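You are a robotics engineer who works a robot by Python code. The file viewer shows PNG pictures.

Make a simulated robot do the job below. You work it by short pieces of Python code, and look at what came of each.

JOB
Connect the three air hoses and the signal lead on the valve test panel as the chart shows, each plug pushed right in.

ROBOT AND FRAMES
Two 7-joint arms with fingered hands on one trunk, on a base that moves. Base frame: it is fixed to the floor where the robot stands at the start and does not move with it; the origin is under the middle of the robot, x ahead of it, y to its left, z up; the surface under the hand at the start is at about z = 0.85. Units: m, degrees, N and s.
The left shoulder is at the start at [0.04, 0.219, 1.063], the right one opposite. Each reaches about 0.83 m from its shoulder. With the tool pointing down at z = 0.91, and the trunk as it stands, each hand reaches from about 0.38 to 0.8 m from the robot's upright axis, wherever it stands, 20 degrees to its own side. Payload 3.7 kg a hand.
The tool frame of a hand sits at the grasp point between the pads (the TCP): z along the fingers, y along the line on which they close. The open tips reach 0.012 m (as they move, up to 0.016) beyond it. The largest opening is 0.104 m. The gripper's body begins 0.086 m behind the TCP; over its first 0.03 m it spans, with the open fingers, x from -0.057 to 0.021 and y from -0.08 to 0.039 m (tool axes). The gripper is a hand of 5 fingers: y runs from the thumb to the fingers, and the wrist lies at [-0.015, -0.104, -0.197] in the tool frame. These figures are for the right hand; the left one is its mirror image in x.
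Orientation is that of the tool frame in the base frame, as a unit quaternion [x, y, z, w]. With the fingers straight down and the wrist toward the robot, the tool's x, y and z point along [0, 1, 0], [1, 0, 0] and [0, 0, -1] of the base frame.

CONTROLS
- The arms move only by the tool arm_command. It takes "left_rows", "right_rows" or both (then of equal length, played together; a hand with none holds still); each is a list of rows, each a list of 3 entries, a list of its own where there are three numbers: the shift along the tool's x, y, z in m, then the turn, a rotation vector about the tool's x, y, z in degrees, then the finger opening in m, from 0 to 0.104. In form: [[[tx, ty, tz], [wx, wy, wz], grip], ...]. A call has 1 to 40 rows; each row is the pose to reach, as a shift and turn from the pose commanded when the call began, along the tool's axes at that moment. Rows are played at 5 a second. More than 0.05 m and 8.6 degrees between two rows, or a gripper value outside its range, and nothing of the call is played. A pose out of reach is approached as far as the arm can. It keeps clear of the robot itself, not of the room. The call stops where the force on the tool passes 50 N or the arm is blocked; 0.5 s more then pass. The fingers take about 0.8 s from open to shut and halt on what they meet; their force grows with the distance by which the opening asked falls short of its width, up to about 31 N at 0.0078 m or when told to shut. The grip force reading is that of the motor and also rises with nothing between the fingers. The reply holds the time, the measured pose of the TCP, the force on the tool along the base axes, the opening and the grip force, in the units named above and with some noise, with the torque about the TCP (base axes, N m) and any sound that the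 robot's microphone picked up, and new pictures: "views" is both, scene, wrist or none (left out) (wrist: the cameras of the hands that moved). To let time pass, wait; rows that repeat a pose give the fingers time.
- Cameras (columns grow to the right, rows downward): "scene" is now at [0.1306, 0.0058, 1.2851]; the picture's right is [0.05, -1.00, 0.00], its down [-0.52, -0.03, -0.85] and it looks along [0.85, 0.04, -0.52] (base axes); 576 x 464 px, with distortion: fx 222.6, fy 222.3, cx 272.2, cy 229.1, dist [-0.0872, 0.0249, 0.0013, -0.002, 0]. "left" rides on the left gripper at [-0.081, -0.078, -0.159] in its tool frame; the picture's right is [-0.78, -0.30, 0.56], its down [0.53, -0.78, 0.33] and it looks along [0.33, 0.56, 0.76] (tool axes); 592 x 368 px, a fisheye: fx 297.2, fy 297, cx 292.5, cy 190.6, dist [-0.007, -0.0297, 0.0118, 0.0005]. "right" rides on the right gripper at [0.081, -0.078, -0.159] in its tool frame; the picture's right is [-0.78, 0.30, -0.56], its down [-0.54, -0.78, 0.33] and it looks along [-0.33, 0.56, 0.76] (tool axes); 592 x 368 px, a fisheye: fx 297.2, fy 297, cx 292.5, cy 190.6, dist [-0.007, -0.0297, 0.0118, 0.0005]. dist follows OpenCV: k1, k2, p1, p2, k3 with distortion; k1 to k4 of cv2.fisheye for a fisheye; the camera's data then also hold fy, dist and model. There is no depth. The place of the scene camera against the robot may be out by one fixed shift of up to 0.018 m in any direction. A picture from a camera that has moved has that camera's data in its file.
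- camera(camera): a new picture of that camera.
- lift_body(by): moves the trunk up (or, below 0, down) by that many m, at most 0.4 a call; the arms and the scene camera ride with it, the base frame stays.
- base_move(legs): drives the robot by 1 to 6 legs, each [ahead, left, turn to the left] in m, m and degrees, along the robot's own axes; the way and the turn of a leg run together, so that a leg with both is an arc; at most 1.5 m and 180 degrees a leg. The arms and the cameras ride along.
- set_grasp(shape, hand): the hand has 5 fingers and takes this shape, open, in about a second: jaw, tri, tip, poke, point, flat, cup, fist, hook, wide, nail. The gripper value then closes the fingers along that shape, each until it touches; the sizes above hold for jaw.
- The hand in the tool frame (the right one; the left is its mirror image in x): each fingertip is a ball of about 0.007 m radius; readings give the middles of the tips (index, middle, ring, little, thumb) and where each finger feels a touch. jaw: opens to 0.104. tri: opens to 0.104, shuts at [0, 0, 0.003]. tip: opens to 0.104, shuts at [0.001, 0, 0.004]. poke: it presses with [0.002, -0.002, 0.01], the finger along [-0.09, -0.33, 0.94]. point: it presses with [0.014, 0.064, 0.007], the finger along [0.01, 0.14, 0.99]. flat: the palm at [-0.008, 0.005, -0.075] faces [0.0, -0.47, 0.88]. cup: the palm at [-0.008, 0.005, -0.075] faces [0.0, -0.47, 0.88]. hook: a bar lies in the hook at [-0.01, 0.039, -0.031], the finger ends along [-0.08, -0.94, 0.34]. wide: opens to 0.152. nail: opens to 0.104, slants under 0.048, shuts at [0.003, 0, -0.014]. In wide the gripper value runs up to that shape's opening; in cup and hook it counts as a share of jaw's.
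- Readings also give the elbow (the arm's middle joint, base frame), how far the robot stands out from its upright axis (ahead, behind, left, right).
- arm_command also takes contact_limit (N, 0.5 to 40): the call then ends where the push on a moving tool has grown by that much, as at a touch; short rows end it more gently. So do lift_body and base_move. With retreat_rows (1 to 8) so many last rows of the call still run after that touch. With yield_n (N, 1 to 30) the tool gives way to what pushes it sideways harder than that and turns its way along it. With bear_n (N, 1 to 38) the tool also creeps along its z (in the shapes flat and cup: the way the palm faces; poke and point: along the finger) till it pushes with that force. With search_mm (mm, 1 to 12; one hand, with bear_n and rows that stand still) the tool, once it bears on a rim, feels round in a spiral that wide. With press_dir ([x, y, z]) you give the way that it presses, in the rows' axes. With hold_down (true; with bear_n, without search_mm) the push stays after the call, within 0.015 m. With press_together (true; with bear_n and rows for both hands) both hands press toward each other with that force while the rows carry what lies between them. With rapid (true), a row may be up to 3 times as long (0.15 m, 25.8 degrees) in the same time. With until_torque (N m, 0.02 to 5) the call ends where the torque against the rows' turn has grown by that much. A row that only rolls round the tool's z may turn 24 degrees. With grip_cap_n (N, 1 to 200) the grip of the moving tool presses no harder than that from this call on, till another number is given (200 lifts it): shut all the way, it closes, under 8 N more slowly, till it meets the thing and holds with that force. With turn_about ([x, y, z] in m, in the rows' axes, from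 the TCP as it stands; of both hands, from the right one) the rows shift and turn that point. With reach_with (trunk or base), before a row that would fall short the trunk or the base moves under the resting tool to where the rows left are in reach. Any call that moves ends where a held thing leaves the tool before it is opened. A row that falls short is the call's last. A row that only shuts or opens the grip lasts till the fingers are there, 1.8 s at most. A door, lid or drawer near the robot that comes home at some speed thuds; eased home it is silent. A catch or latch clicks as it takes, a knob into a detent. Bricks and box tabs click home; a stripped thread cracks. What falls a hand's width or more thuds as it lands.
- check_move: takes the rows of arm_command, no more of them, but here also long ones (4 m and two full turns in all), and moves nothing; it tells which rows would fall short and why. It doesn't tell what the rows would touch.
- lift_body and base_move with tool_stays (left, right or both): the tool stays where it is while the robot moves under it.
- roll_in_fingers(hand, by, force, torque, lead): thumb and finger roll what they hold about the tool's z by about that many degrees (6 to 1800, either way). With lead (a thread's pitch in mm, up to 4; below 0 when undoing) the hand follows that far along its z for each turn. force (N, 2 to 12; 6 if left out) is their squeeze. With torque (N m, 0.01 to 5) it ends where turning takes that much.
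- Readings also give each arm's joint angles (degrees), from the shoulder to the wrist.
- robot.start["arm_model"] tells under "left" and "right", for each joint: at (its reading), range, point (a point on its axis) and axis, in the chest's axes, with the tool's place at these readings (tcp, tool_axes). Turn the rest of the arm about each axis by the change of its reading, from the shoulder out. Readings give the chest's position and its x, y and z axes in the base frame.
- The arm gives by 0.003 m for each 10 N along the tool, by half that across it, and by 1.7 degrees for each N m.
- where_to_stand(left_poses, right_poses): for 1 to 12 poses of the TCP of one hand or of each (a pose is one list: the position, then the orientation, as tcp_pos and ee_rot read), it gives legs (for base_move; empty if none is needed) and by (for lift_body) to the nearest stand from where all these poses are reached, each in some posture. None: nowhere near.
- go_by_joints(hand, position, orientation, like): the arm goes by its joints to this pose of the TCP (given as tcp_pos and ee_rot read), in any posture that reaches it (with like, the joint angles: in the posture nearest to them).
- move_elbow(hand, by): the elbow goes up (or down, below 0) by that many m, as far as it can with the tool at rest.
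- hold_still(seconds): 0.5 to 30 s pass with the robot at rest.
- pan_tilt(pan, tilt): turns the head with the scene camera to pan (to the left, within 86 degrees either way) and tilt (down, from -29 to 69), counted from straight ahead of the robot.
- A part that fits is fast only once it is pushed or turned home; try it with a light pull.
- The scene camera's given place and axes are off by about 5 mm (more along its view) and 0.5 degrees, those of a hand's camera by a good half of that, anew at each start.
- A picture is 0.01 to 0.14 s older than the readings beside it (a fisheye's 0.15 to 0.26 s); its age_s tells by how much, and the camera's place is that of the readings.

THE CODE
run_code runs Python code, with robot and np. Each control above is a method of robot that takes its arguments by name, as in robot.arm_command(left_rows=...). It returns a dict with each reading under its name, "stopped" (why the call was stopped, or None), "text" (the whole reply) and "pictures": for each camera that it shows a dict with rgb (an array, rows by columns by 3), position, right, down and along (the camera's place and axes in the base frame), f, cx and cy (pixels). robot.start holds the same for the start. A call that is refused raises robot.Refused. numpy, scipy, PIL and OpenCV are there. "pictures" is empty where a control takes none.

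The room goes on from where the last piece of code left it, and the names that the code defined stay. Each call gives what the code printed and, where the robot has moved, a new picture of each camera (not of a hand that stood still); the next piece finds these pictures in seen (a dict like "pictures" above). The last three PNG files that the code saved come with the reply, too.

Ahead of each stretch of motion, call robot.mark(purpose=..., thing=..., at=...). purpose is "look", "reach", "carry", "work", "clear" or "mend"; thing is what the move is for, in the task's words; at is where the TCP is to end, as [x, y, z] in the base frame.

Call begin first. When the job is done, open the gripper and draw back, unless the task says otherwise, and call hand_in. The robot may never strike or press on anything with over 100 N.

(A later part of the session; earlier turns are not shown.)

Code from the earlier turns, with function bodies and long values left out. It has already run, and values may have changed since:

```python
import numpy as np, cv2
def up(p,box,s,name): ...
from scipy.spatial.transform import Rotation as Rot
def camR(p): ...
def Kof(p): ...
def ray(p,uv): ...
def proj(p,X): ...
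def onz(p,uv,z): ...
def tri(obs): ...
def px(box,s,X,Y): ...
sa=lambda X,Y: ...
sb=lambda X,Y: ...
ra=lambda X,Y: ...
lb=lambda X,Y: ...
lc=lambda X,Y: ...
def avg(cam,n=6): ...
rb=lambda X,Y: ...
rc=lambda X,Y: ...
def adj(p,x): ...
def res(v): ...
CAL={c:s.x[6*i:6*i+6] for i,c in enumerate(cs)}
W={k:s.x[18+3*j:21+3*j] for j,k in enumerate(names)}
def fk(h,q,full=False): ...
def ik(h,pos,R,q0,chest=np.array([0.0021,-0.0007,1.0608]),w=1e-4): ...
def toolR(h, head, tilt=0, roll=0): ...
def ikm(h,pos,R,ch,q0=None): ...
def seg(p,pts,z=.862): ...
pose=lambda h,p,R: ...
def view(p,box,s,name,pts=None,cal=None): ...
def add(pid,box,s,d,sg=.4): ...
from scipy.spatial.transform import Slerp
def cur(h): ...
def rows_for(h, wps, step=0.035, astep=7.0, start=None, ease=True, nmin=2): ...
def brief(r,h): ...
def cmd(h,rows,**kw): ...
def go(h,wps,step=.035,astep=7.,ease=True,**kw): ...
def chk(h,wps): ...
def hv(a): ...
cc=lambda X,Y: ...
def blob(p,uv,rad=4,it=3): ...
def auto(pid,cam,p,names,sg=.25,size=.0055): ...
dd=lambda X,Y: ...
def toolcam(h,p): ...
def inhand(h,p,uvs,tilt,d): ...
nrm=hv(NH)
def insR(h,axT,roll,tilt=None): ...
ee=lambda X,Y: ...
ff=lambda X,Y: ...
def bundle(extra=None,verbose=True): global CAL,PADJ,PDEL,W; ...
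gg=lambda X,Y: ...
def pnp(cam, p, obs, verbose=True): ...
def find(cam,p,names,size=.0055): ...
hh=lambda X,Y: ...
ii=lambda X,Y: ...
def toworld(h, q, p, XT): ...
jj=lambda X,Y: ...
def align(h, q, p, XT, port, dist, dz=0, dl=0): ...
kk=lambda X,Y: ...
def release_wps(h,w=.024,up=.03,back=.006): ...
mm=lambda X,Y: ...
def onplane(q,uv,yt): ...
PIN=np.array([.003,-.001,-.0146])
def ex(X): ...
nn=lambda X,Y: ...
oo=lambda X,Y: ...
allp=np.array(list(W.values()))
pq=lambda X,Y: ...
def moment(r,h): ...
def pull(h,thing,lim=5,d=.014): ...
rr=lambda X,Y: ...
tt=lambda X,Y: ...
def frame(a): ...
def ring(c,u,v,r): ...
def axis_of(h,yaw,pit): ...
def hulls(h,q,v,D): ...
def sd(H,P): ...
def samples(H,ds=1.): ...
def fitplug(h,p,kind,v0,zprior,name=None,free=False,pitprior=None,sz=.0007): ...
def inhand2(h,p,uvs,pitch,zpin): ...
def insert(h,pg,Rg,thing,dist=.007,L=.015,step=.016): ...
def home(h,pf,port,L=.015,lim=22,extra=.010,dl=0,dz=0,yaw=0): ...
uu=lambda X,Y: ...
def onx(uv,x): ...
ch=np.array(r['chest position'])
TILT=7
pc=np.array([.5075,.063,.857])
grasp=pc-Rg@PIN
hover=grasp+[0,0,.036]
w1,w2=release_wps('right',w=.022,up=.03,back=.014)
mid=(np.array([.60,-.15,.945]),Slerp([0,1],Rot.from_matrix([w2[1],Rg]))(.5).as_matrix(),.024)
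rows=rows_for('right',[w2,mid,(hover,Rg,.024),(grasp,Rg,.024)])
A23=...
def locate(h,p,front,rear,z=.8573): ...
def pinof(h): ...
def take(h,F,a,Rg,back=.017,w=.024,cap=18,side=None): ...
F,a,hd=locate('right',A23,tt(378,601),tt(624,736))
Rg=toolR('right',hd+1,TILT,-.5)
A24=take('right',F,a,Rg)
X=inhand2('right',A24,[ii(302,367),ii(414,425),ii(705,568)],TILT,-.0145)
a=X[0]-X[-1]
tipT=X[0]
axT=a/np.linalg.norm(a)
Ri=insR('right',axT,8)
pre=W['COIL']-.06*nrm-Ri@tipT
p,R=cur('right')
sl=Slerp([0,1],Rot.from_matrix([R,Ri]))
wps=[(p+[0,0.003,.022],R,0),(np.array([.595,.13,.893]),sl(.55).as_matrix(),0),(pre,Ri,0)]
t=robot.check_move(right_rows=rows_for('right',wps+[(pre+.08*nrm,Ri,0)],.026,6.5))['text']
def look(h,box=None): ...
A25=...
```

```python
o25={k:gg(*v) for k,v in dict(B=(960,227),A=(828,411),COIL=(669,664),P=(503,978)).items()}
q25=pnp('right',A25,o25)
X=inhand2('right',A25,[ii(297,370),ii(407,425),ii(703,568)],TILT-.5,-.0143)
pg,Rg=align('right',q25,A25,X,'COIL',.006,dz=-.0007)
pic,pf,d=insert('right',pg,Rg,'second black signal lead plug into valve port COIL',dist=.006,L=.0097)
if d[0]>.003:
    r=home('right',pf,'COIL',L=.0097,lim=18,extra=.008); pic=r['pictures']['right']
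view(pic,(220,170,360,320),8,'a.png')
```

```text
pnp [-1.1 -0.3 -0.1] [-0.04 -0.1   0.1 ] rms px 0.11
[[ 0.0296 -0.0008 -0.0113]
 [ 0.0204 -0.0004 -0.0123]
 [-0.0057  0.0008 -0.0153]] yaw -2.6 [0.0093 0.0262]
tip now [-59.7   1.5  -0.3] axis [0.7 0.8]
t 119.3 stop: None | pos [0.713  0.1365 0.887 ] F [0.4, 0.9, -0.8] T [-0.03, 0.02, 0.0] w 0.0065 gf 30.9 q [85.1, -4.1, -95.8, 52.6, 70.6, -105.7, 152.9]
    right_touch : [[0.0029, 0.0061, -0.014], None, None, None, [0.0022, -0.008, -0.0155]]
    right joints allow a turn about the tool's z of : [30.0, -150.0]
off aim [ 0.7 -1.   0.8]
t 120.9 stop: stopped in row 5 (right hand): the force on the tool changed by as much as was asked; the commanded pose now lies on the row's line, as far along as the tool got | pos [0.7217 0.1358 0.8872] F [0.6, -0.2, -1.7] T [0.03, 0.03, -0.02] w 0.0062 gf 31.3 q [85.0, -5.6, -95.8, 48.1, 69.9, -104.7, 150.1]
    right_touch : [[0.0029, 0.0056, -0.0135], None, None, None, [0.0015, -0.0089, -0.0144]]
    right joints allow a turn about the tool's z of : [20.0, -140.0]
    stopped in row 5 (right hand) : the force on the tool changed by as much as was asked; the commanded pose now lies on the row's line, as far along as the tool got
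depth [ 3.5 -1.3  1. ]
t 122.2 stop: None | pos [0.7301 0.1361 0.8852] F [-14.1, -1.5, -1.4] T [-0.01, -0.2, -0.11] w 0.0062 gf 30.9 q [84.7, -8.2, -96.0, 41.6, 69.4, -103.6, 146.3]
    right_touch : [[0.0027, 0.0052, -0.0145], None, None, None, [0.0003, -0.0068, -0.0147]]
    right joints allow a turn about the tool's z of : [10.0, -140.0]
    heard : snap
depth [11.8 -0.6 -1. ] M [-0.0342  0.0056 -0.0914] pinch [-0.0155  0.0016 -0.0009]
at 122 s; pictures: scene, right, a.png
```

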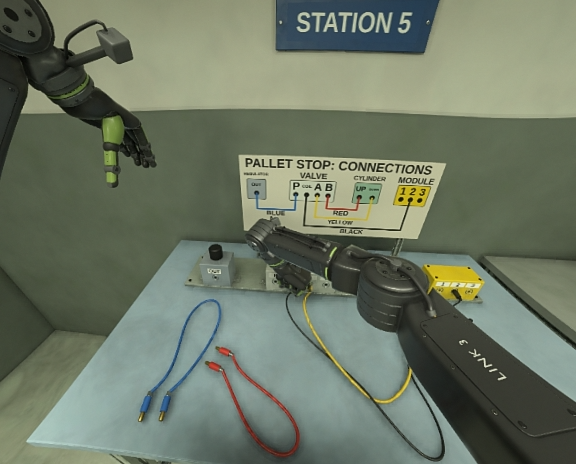

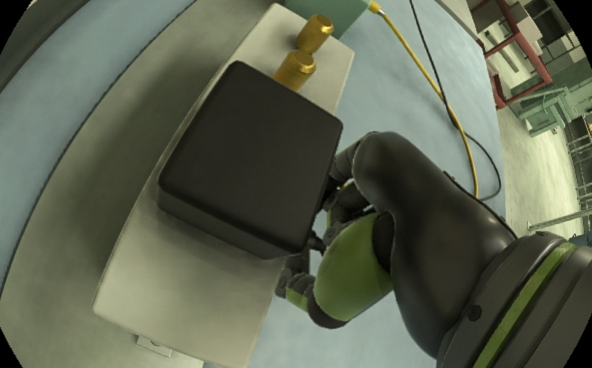

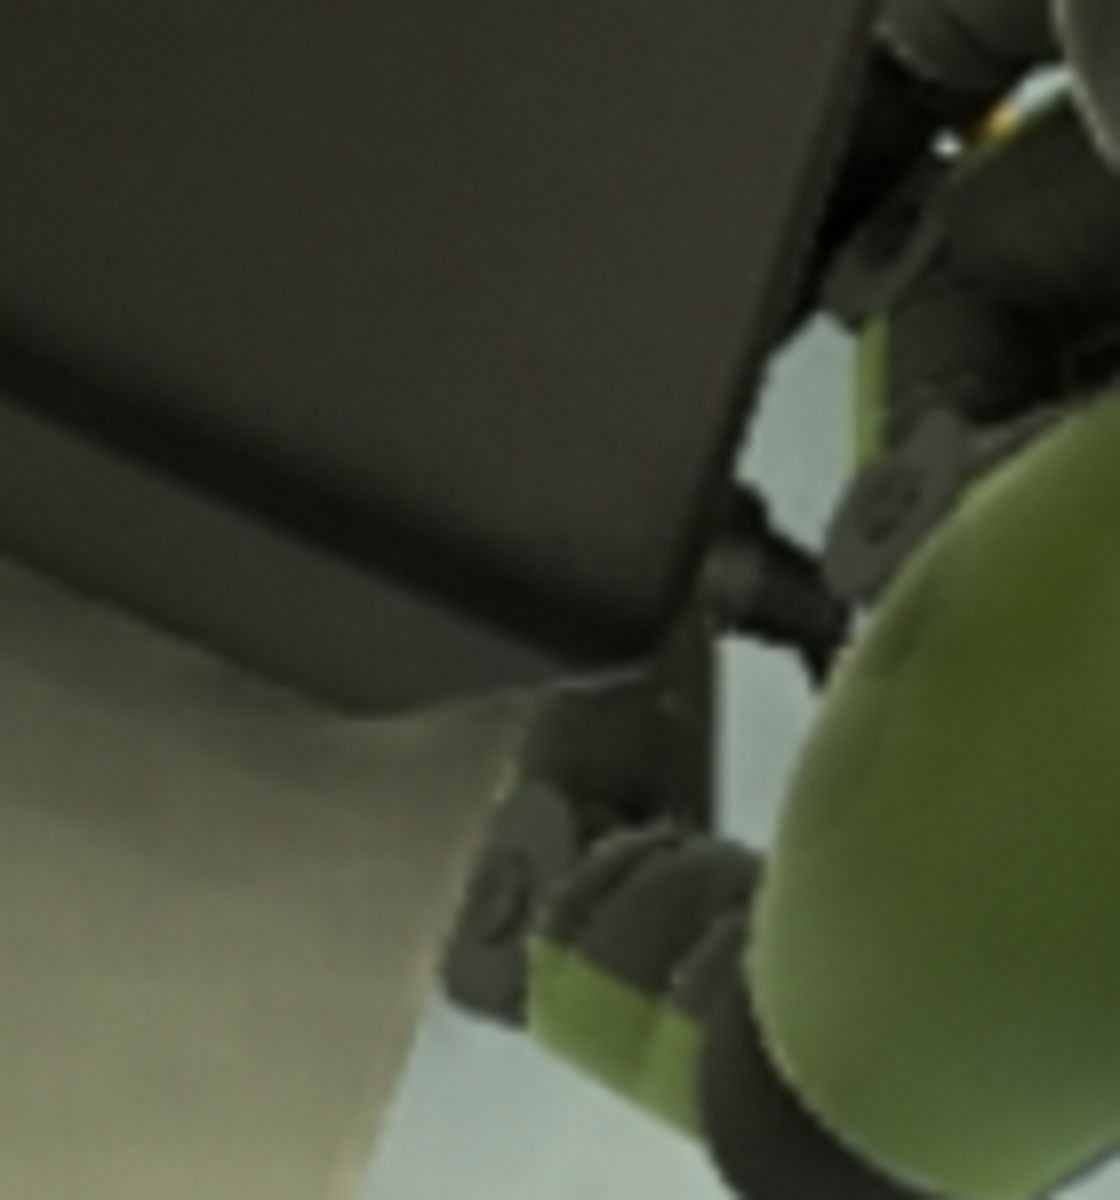

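```python
r=pull('right','black signal lead plug in valve port COIL',d=.014,lim=4)
S26=robot.camera(camera='scene')['pictures']['scene']
view(S26,(195,335,255,390),16,'a.png')
F=np.array([.518,.323,.8573]); a=hv(66.3)
for tilt in (7,10):
    Rg=toolR('right',66,tilt,-.5); grasp=F-.017*a-Rg@PIN; hover=grasp+[0,0,.036]
    w1,w2=release_wps('right',w=.021,up=.03,back=.014)
    mid=(np.array([.61,.22,.935]),Slerp([0,1],Rot.from_matrix([w2[1],Rg]))(.55).as_matrix(),.021)
    print(robot.check_move(right_rows=rows_for('right',[w2,mid,(hover,Rg,.021),(grasp+.011*hv(156),Rg,.021)]))['text'])
    print(ikm('right',grasp+.011*hv(156),Rg,ch,np.array([70,-10,-95,80,40,-100,125.])))
```

```text
t 124.0 stop: stopped in row 6 (right hand): the force on the tool changed by as much as was asked; the commanded pose now lies on the row's line, as far along as the tool got | pos [0.7279 0.1358 0.8878] F [2.7, 0.8, -0.8] T [-0.02, 0.05, 0.0] w 0.0062 gf 30.6 q [84.9, -6.7, -95.5, 45.2, 69.3, -104.5, 148.3]
    right_touch : [[0.0027, 0.006, -0.0125], None, None, None, [0.0019, -0.0082, -0.015]]
    right joints allow a turn about the tool's z of : [20.0, -140.0]
    stopped in row 6 (right hand) : the force on the tool changed by as much as was asked; the commanded pose now lies on the row's line, as far along as the tool got
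moved [-2.2 -0.4  2.6]
every row is in reach
right fingertips at the last pose, as now bent (base frame): [[0.511, 0.309, 0.857], [0.492, 0.298, 0.9], [0.483, 0.284, 0.904], [0.477, 0.272, 0.908], [0.491, 0.316, 0.857]]
(array([  75.2138,  -15.1236, -103.7716,   94.286 ,   44.4733, -104.6287,  136.8265]), np.float64(4.069587736517213e-05), np.float64(7.876356762237959))
every row is in reach
right fingertips at the last pose, as now bent (base frame): [[0.511, 0.309, 0.857], [0.491, 0.296, 0.899], [0.482, 0.281, 0.902], [0.476, 0.27, 0.906], [0.491, 0.317, 0.857]]
(array([  72.6521,  -13.3501, -102.5133,   96.5019,   39.7907, -105.2161,  137.2492]), np.float64(3.96988998223117e-05), np.float64(9.64988666092123))
at 124 s; pictures: scene, a.png
```

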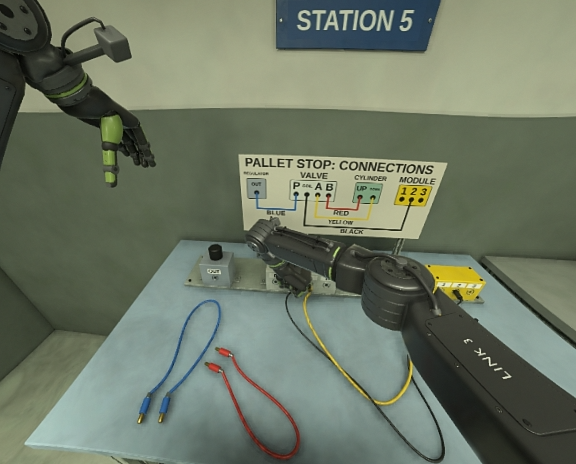

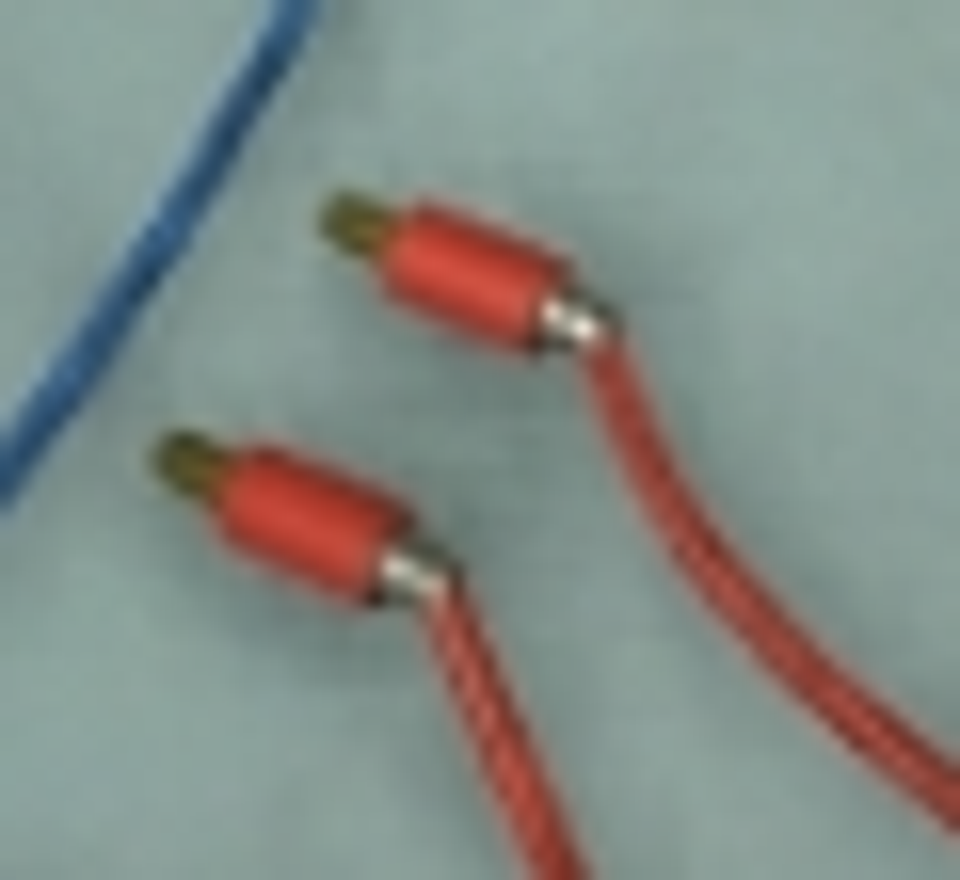

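```python
TILT=7
F=np.array([.555,.3075,.8573]); a=hv(67)
Rg=toolR('right',68,TILT,-.5); grasp=F-.017*a-Rg@PIN; hover=grasp+[0,0,.036]
w1,w2=release_wps('right',w=.021,up=.03,back=.014)
mid=(np.array([.63,.215,.935]),Slerp([0,1],Rot.from_matrix([w2[1],Rg]))(.55).as_matrix(),.021)
t=robot.check_move(right_rows=rows_for('right',[w2,mid,(hover,Rg,.021),(grasp,Rg,.021)]))['text']; print(t)
if t.startswith('every'):
    robot.mark(purpose='clear',thing='black signal lead plug in valve port COIL',at=w2[0].tolist())
    r=go('right',w1,ease=False,grip_cap_n=18)
    robot.mark(purpose='reach',thing='red air hose plug',at=grasp.tolist())
    r=go('right',[w2,mid,(hover,Rg,.021)],step=.028)
    A27=avg('right',2); view(A27,(200,160,360,330),8,'a.png')
```

```text
every row is in reach
right fingertips at the last pose, as now bent (base frame): [[0.559, 0.289, 0.857], [0.54, 0.277, 0.9], [0.532, 0.263, 0.904], [0.526, 0.252, 0.908], [0.538, 0.296, 0.857]]
t 124.8 stop: None | pos [0.7278 0.1378 0.8863] F [0.1, 2.8, 2.0] T [-0.11, -0.01, 0.04] w 0.0198 gf 0.0 q [84.8, -7.1, -95.5, 44.6, 69.2, -104.3, 147.8]
    right_touch : [[0.0019, 0.0448, -0.0235], None, None, None, None]
    right joints allow a turn about the tool's z of : [20.0, -140.0]
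t 128.1 stop: None | pos [0.5505 0.2899 0.8801] F [0.7, 0.0, -0.6] T [0.03, 0.02, 0.01] w 0.0217 gf 0.0 q [77.9, -7.9, -96.2, 96.6, 43.6, -104.3, 126.3]
    right joints allow a turn about the tool's z of : [60.0, -100.0]
at 128 s; pictures: scene, right, a.png
```

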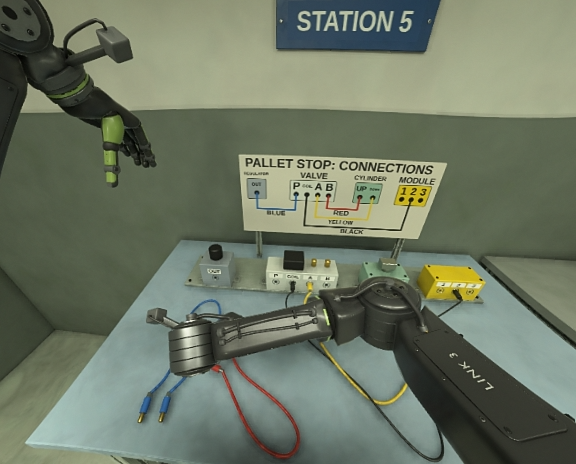

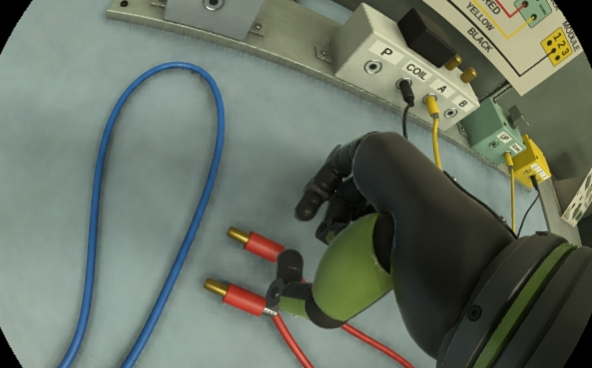

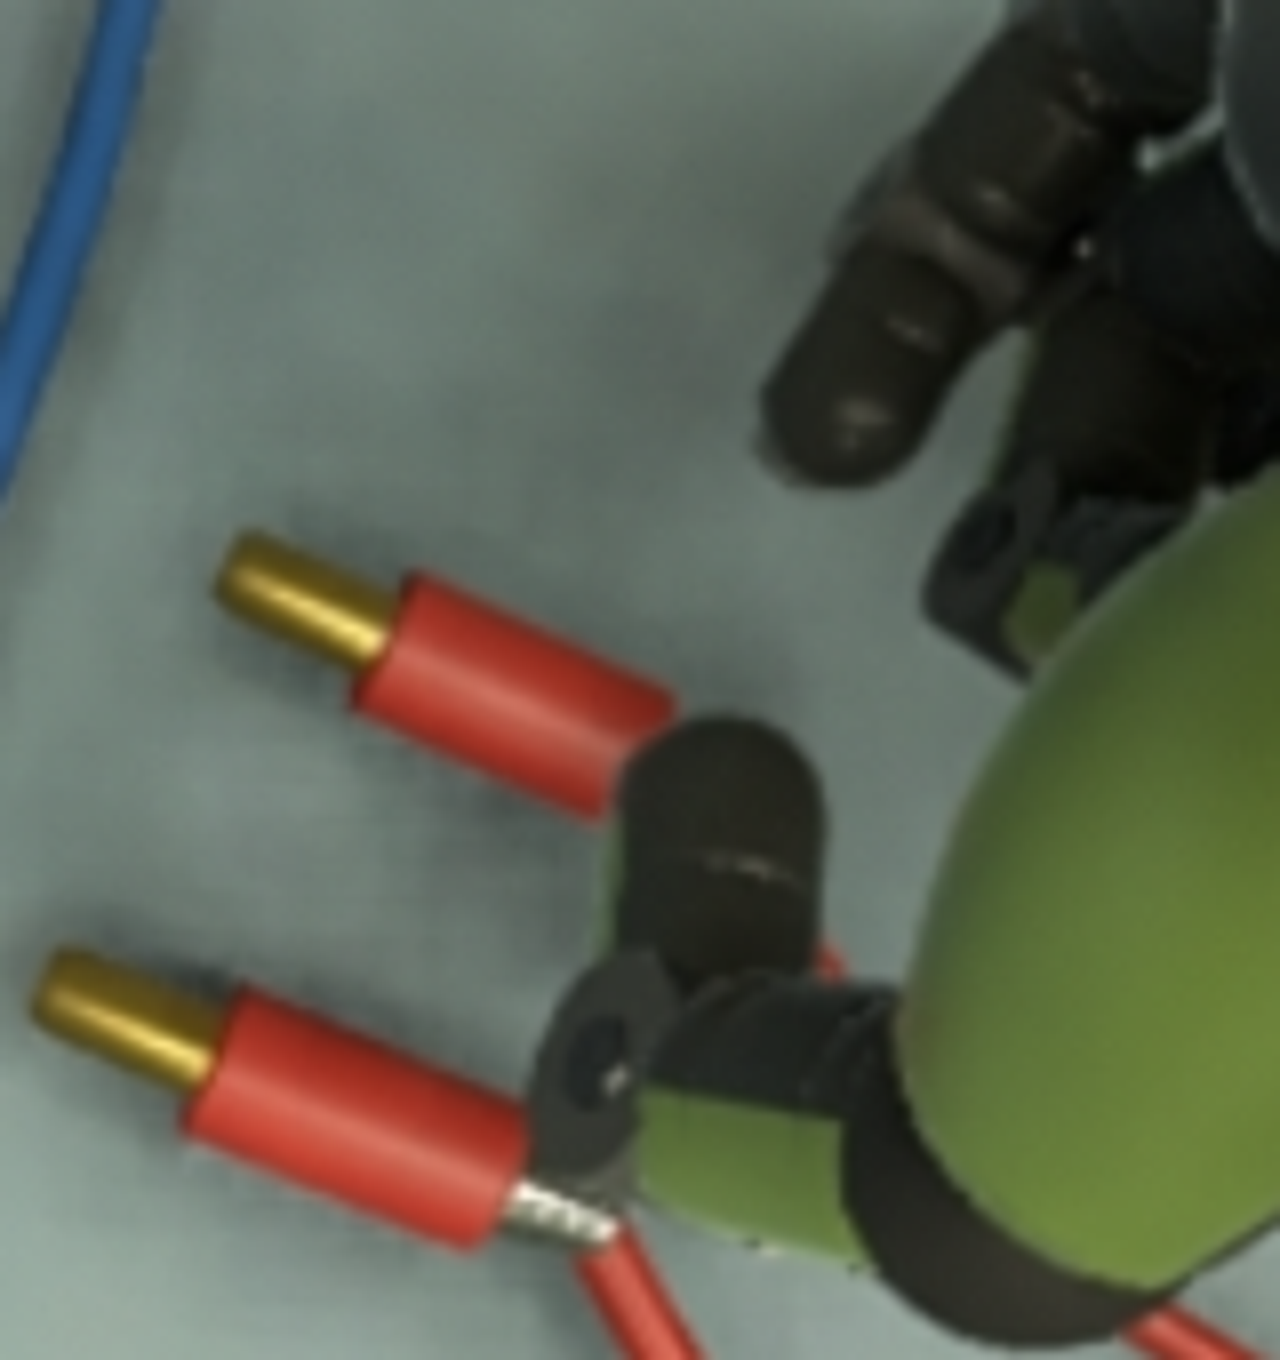

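```python
F,a,hd=locate('right',A27,tt(382,640),tt(638,758),.8575); locate('right',A27,tt(211,1058),tt(500,1182),.8575)
def take(h,F,a,Rg,back=.017,w=.024,cap=18,side=None,prof=None):
    pc=F-back*a; grasp=pc-Rg@pinof(h)
    if side is None: wps=[(grasp+[0,0,.016],Rg,w),(grasp+[0,0,-.004],Rg,w)]
    else: wps=[(grasp+s*.001*side+[0,0,hh_*.001],Rg,w) for hh_,s in prof]
    r=go(h,wps,step=.006 if side is None else .004,contact_limit=2.5,ease=False,views='wrist')
    p,R=cur(h); pin=p+R@pinof(h); print('pinch at',pin,'aim',pc)
    if pin[2]<.8598 and r['stopped']:
        r=cmd(h,[[[0,0,0],[0,0,0],0.0]],grip_cap_n=cap,views='wrist'); print(r[h+'_fingertips'])
    else: print('NOT CLOSED')
    return r['pictures'][h]
Rg=toolR('right',hd,TILT,-.5)
A28=take('right',F,a,Rg,back=.016,w=.021,side=hv(hd-90),prof=[(22,0),(9,0),(7,5),(6,10.5),(3.5,14),(.5,16),(-4,16.5)])
view(A28,(220,170,360,320),8,'a.png')
```

```text
front [0.5561 0.3073 0.8575] len 0.025892168931881527 heading 70.12356718727915
front [0.5188 0.3224 0.8575] len 0.026905495094370926 heading 68.49824742345403
t 130.3 stop: stopped in row 9 (right hand): the force on the tool changed by as much as was asked; the commanded pose now lies on the row's line, as far along as the tool got | pos [0.5526 0.2881 0.8512] F [0.0, -0.6, 0.4] T [0.04, 0.02, -0.01] w 0.0212 gf 0.1 q [70.2, -6.5, -94.8, 95.6, 34.4, -103.8, 120.4]
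    right_touch : [None, None, None, None, [0.0001, -0.0433, -0.012]]
    right joints allow a turn about the tool's z of : [70.0, -100.0]
    stopped in row 9 (right hand) : the force on the tool changed by as much as was asked; the commanded pose now lies on the row's line, as far along as the tool got
pinch at [0.552  0.2896 0.866 ] aim [0.5506 0.2922 0.8575]
NOT CLOSED
at 130 s; pictures: scene, right, a.png
```

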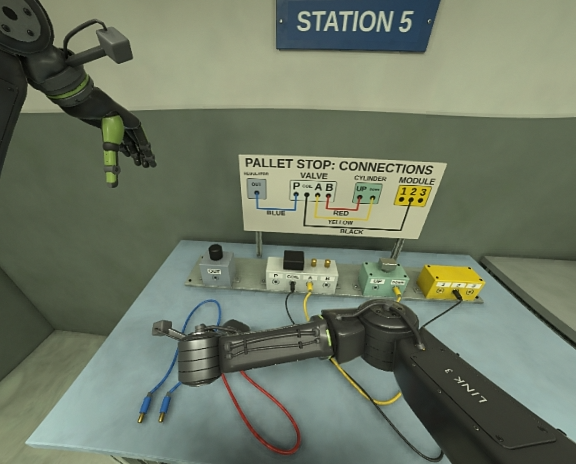

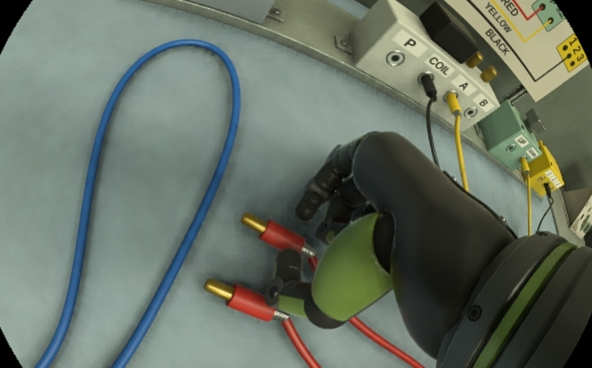

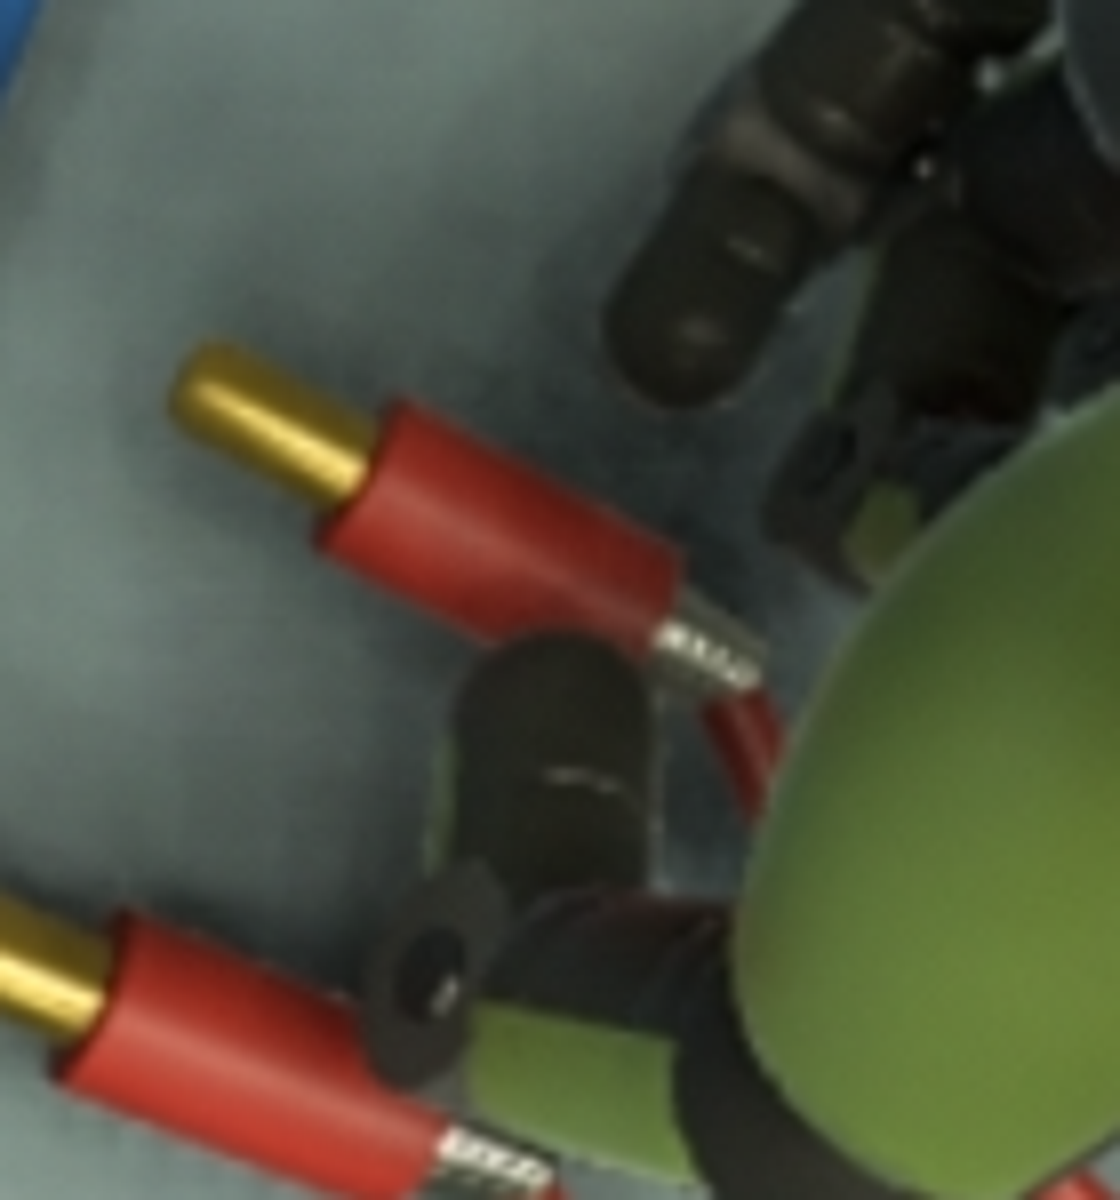

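```python
F2,a2,hd2=locate('right',A28,ii(360,470),ii(655,625),.8575)
p,R=cur('right'); side=hv(hd-90); print('axial',(F2-(p+R@PIN))@a, 'lateral',(F2-(p+R@PIN))@side)
base=p+.0035*a
wps=[(base+side*s*.001+[0,0,dz*.001],R,.021) for s,dz in ((4,.6),(9,0),(13,-2),(17,-4.5),(19.5,-7.5),(20.5,-12.5))]
r=go('right',wps,step=.004,contact_limit=3,ease=False,views='wrist')
p,R=cur('right'); print('pinch at',p+R@PIN)
A29=r['pictures']['right']; view(A29,(200,170,360,340),7,'a.png')
```

```text
front [0.5562 0.3073 0.8575] len 0.027156006199105905 heading 70.2001115561957
axial 0.0180252978829417 lateral -0.0019661072535443248
t 132.7 stop: stopped in row 8 (right hand): the force on the tool changed by as much as was asked; the commanded pose now lies on the row's line, as far along as the tool got | pos [0.5708 0.2857 0.8427] F [0.4, 0.4, 0.5] T [0.01, 0.05, -0.01] w 0.0211 gf 0.1 q [69.9, -5.6, -94.8, 92.5, 33.5, -100.6, 118.1]
    right_touch : [None, None, None, None, [-0.0022, -0.019, -0.0078]]
    right joints allow a turn about the tool's z of : [60.0, -90.0]
    stopped in row 8 (right hand) : the force on the tool changed by as much as was asked; the commanded pose now lies on the row's line, as far along as the tool got
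pinch at [0.5701 0.2872 0.8575]
at 133 s; pictures: scene, right, a.png
```

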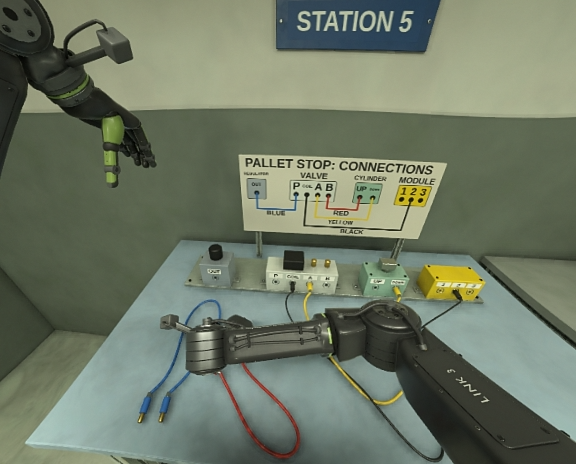

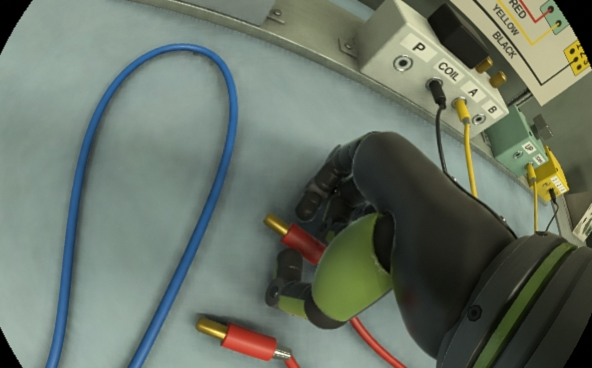

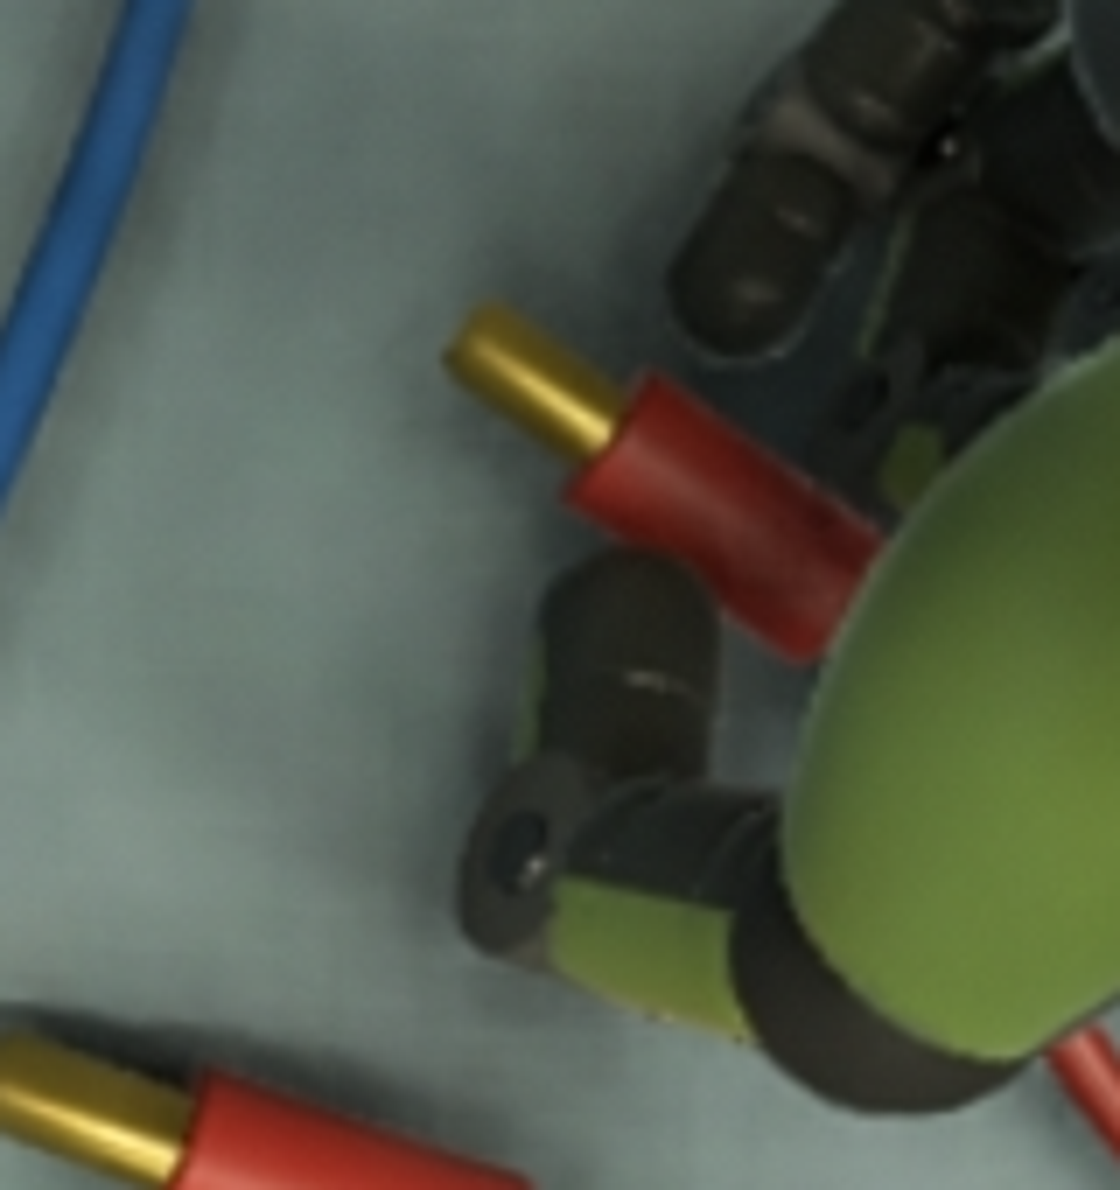

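```python
vv=lambda X,Y:px((200,170),7,X,Y)
X=inhand2('right',A29,[vv(463,327),vv(607,434),vv(848,597)],TILT,-.0146)
aT=(X[0]-X[2])/np.linalg.norm(X[0]-X[2]); p,R=cur('right')
yaw=np.degrees(np.arcsin(aT[1])); Rn=Rot.from_rotvec([0,0,np.radians(-yaw+1)]).as_matrix()@R
pn=p+R@(X[1]-.0165*aT); pn[2]=(p+R@PIN)[2]; pn=pn-Rn@PIN; print(pn-p)
sl=Slerp([0,1],Rot.from_matrix([R,Rn]))
r=go('right',[((p+pn)/2+[0,0,.0012],sl(.5).as_matrix(),.021),(pn+[0,0,.0003],Rn,.021)],step=.004,astep=4)
r=cmd('right',[[[0,0,0],[0,0,0],0.0]],grip_cap_n=18,views='wrist'); print(r['right_fingertips'])
A30=r['pictures']['right']; view(A30,(220,170,360,320),8,'a.png')
```

```text
[[ 0.0245  0.0017 -0.012 ]
 [ 0.0094 -0.0007 -0.0138]
 [-0.0169 -0.004  -0.017 ]] yaw 7.8 [0.0155 0.0267]
[-0.0054 -0.0087  0.    ]
t 134.1 stop: None | pos [0.5674 0.2769 0.8428] F [-0.1, -0.9, 0.2] T [0.06, 0.01, 0.0] w 0.0212 gf 0.0 q [68.5, -6.3, -93.9, 92.4, 33.3, -105.7, 123.0]
    right joints allow a turn about the tool's z of : [70.0, -100.0]
t 135.0 stop: None | pos [0.5673 0.2769 0.8428] F [-1.5, 0.4, 0.3] T [0.03, -0.02, 0.01] w 0.0111 gf 17.8 q [68.5, -6.3, -93.9, 92.4, 33.3, -105.7, 123.0]
    left_mean force : [-0.01, -0.01, -0.03]
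    right_mean force : [0.03, -0.34, 0.02]
    right_touch : [[0.0045, 0.0055, -0.0146], None, None, None, [0.0036, -0.0078, -0.0152]]
    right joints allow a turn about the tool's z of : [70.0, -100.0]
[[0.004, 0.0104, -0.0153], [-0.0087, -0.0038, -0.05], [-0.0258, -0.0063, -0.0586], [-0.0358, -0.0076, -0.0639], [0.0029, -0.0144, -0.0164]]
at 135 s; pictures: scene, right, a.png
```

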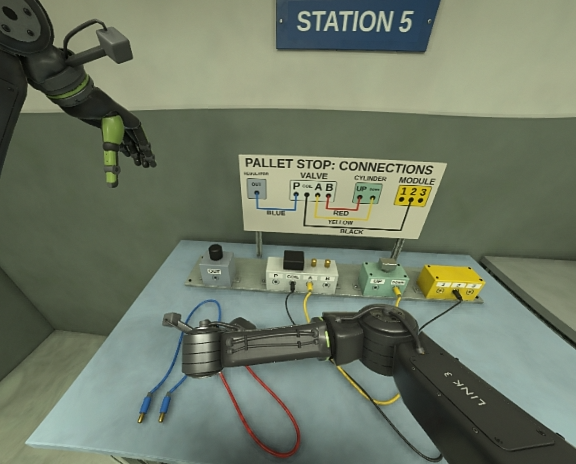

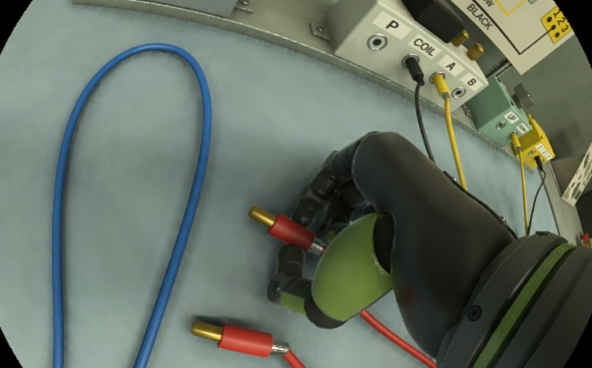

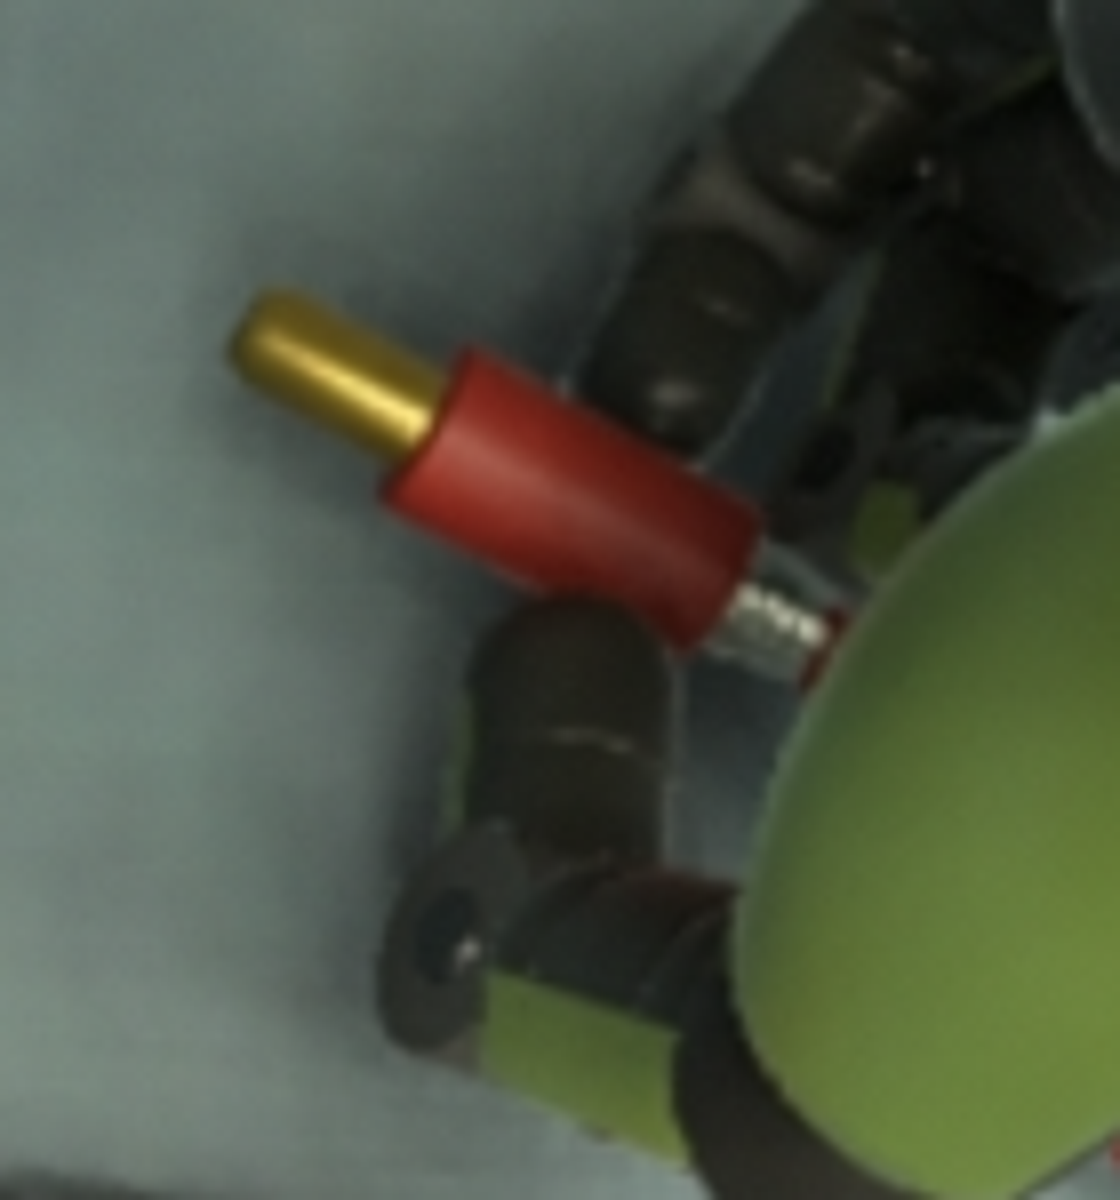

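```python
X=inhand2('right',A30,[ii(246,322),ii(428,420),ii(727,587)],TILT,-.0146)
a=X[0]-X[-1]; tipT=X[0]; axT=a/np.linalg.norm(a)
Ri=insR('right',axT,10); pre=W['UP']-.058*nrm-Ri@tipT
p,R=cur('right'); sl=Slerp([0,1],Rot.from_matrix([R,Ri]))
wps=[(p+[0,-.002,.022],R,0),(np.array([.59,.17,.905]),sl(.3).as_matrix(),0),(np.array([.615,-.01,.905]),sl(.75).as_matrix(),0),(pre,Ri,0)]
t=robot.check_move(right_rows=rows_for('right',wps+[(pre+.085*nrm,Ri,0)],.026,6.5))['text']; print(t)
if t.startswith('every'):
    robot.mark(purpose='carry',thing='red air hose plug to cylinder port UP',at=pre.tolist())
    r=go('right',wps,step=.025,astep=6.5); print(r['right_fingertips'])
    A31,S31,b31=look('right')
```

```text
[[ 0.0345  0.0006 -0.0107]
 [ 0.0191  0.0007 -0.0126]
 [-0.0078  0.0001 -0.0159]] yaw 0.7 [0.0155 0.0272]
every row is in reach
right fingertips at the last pose, as now bent (base frame): [[0.732, -0.12, 0.898], [0.715, -0.111, 0.934], [0.699, -0.109, 0.94], [0.687, -0.108, 0.945], [0.732, -0.097, 0.903]]
t 139.8 stop: None | pos [ 0.6462 -0.1023  0.8857] F [-0.1, -0.1, 0.4] T [0.01, -0.02, -0.03] w 0.0074 gf 17.6 q [84.7, 43.6, -95.3, 99.7, 65.3, -101.7, 150.4]
    right_touch : [[0.0045, 0.0062, -0.0146], None, None, None, [0.0031, -0.0091, -0.0155]]
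    right joints allow a turn about the tool's z of : [30.0, -110.0]
[[0.003, 0.0097, -0.0137], [-0.0093, -0.002, -0.0588], [-0.0254, -0.0041, -0.0648], [-0.037, -0.0042, -0.0711], [0.0024, -0.012, -0.0168]]
scene box (335, 261, 425, 351)
at 140 s; pictures: scene, right, a.png, b.png, c.png
```

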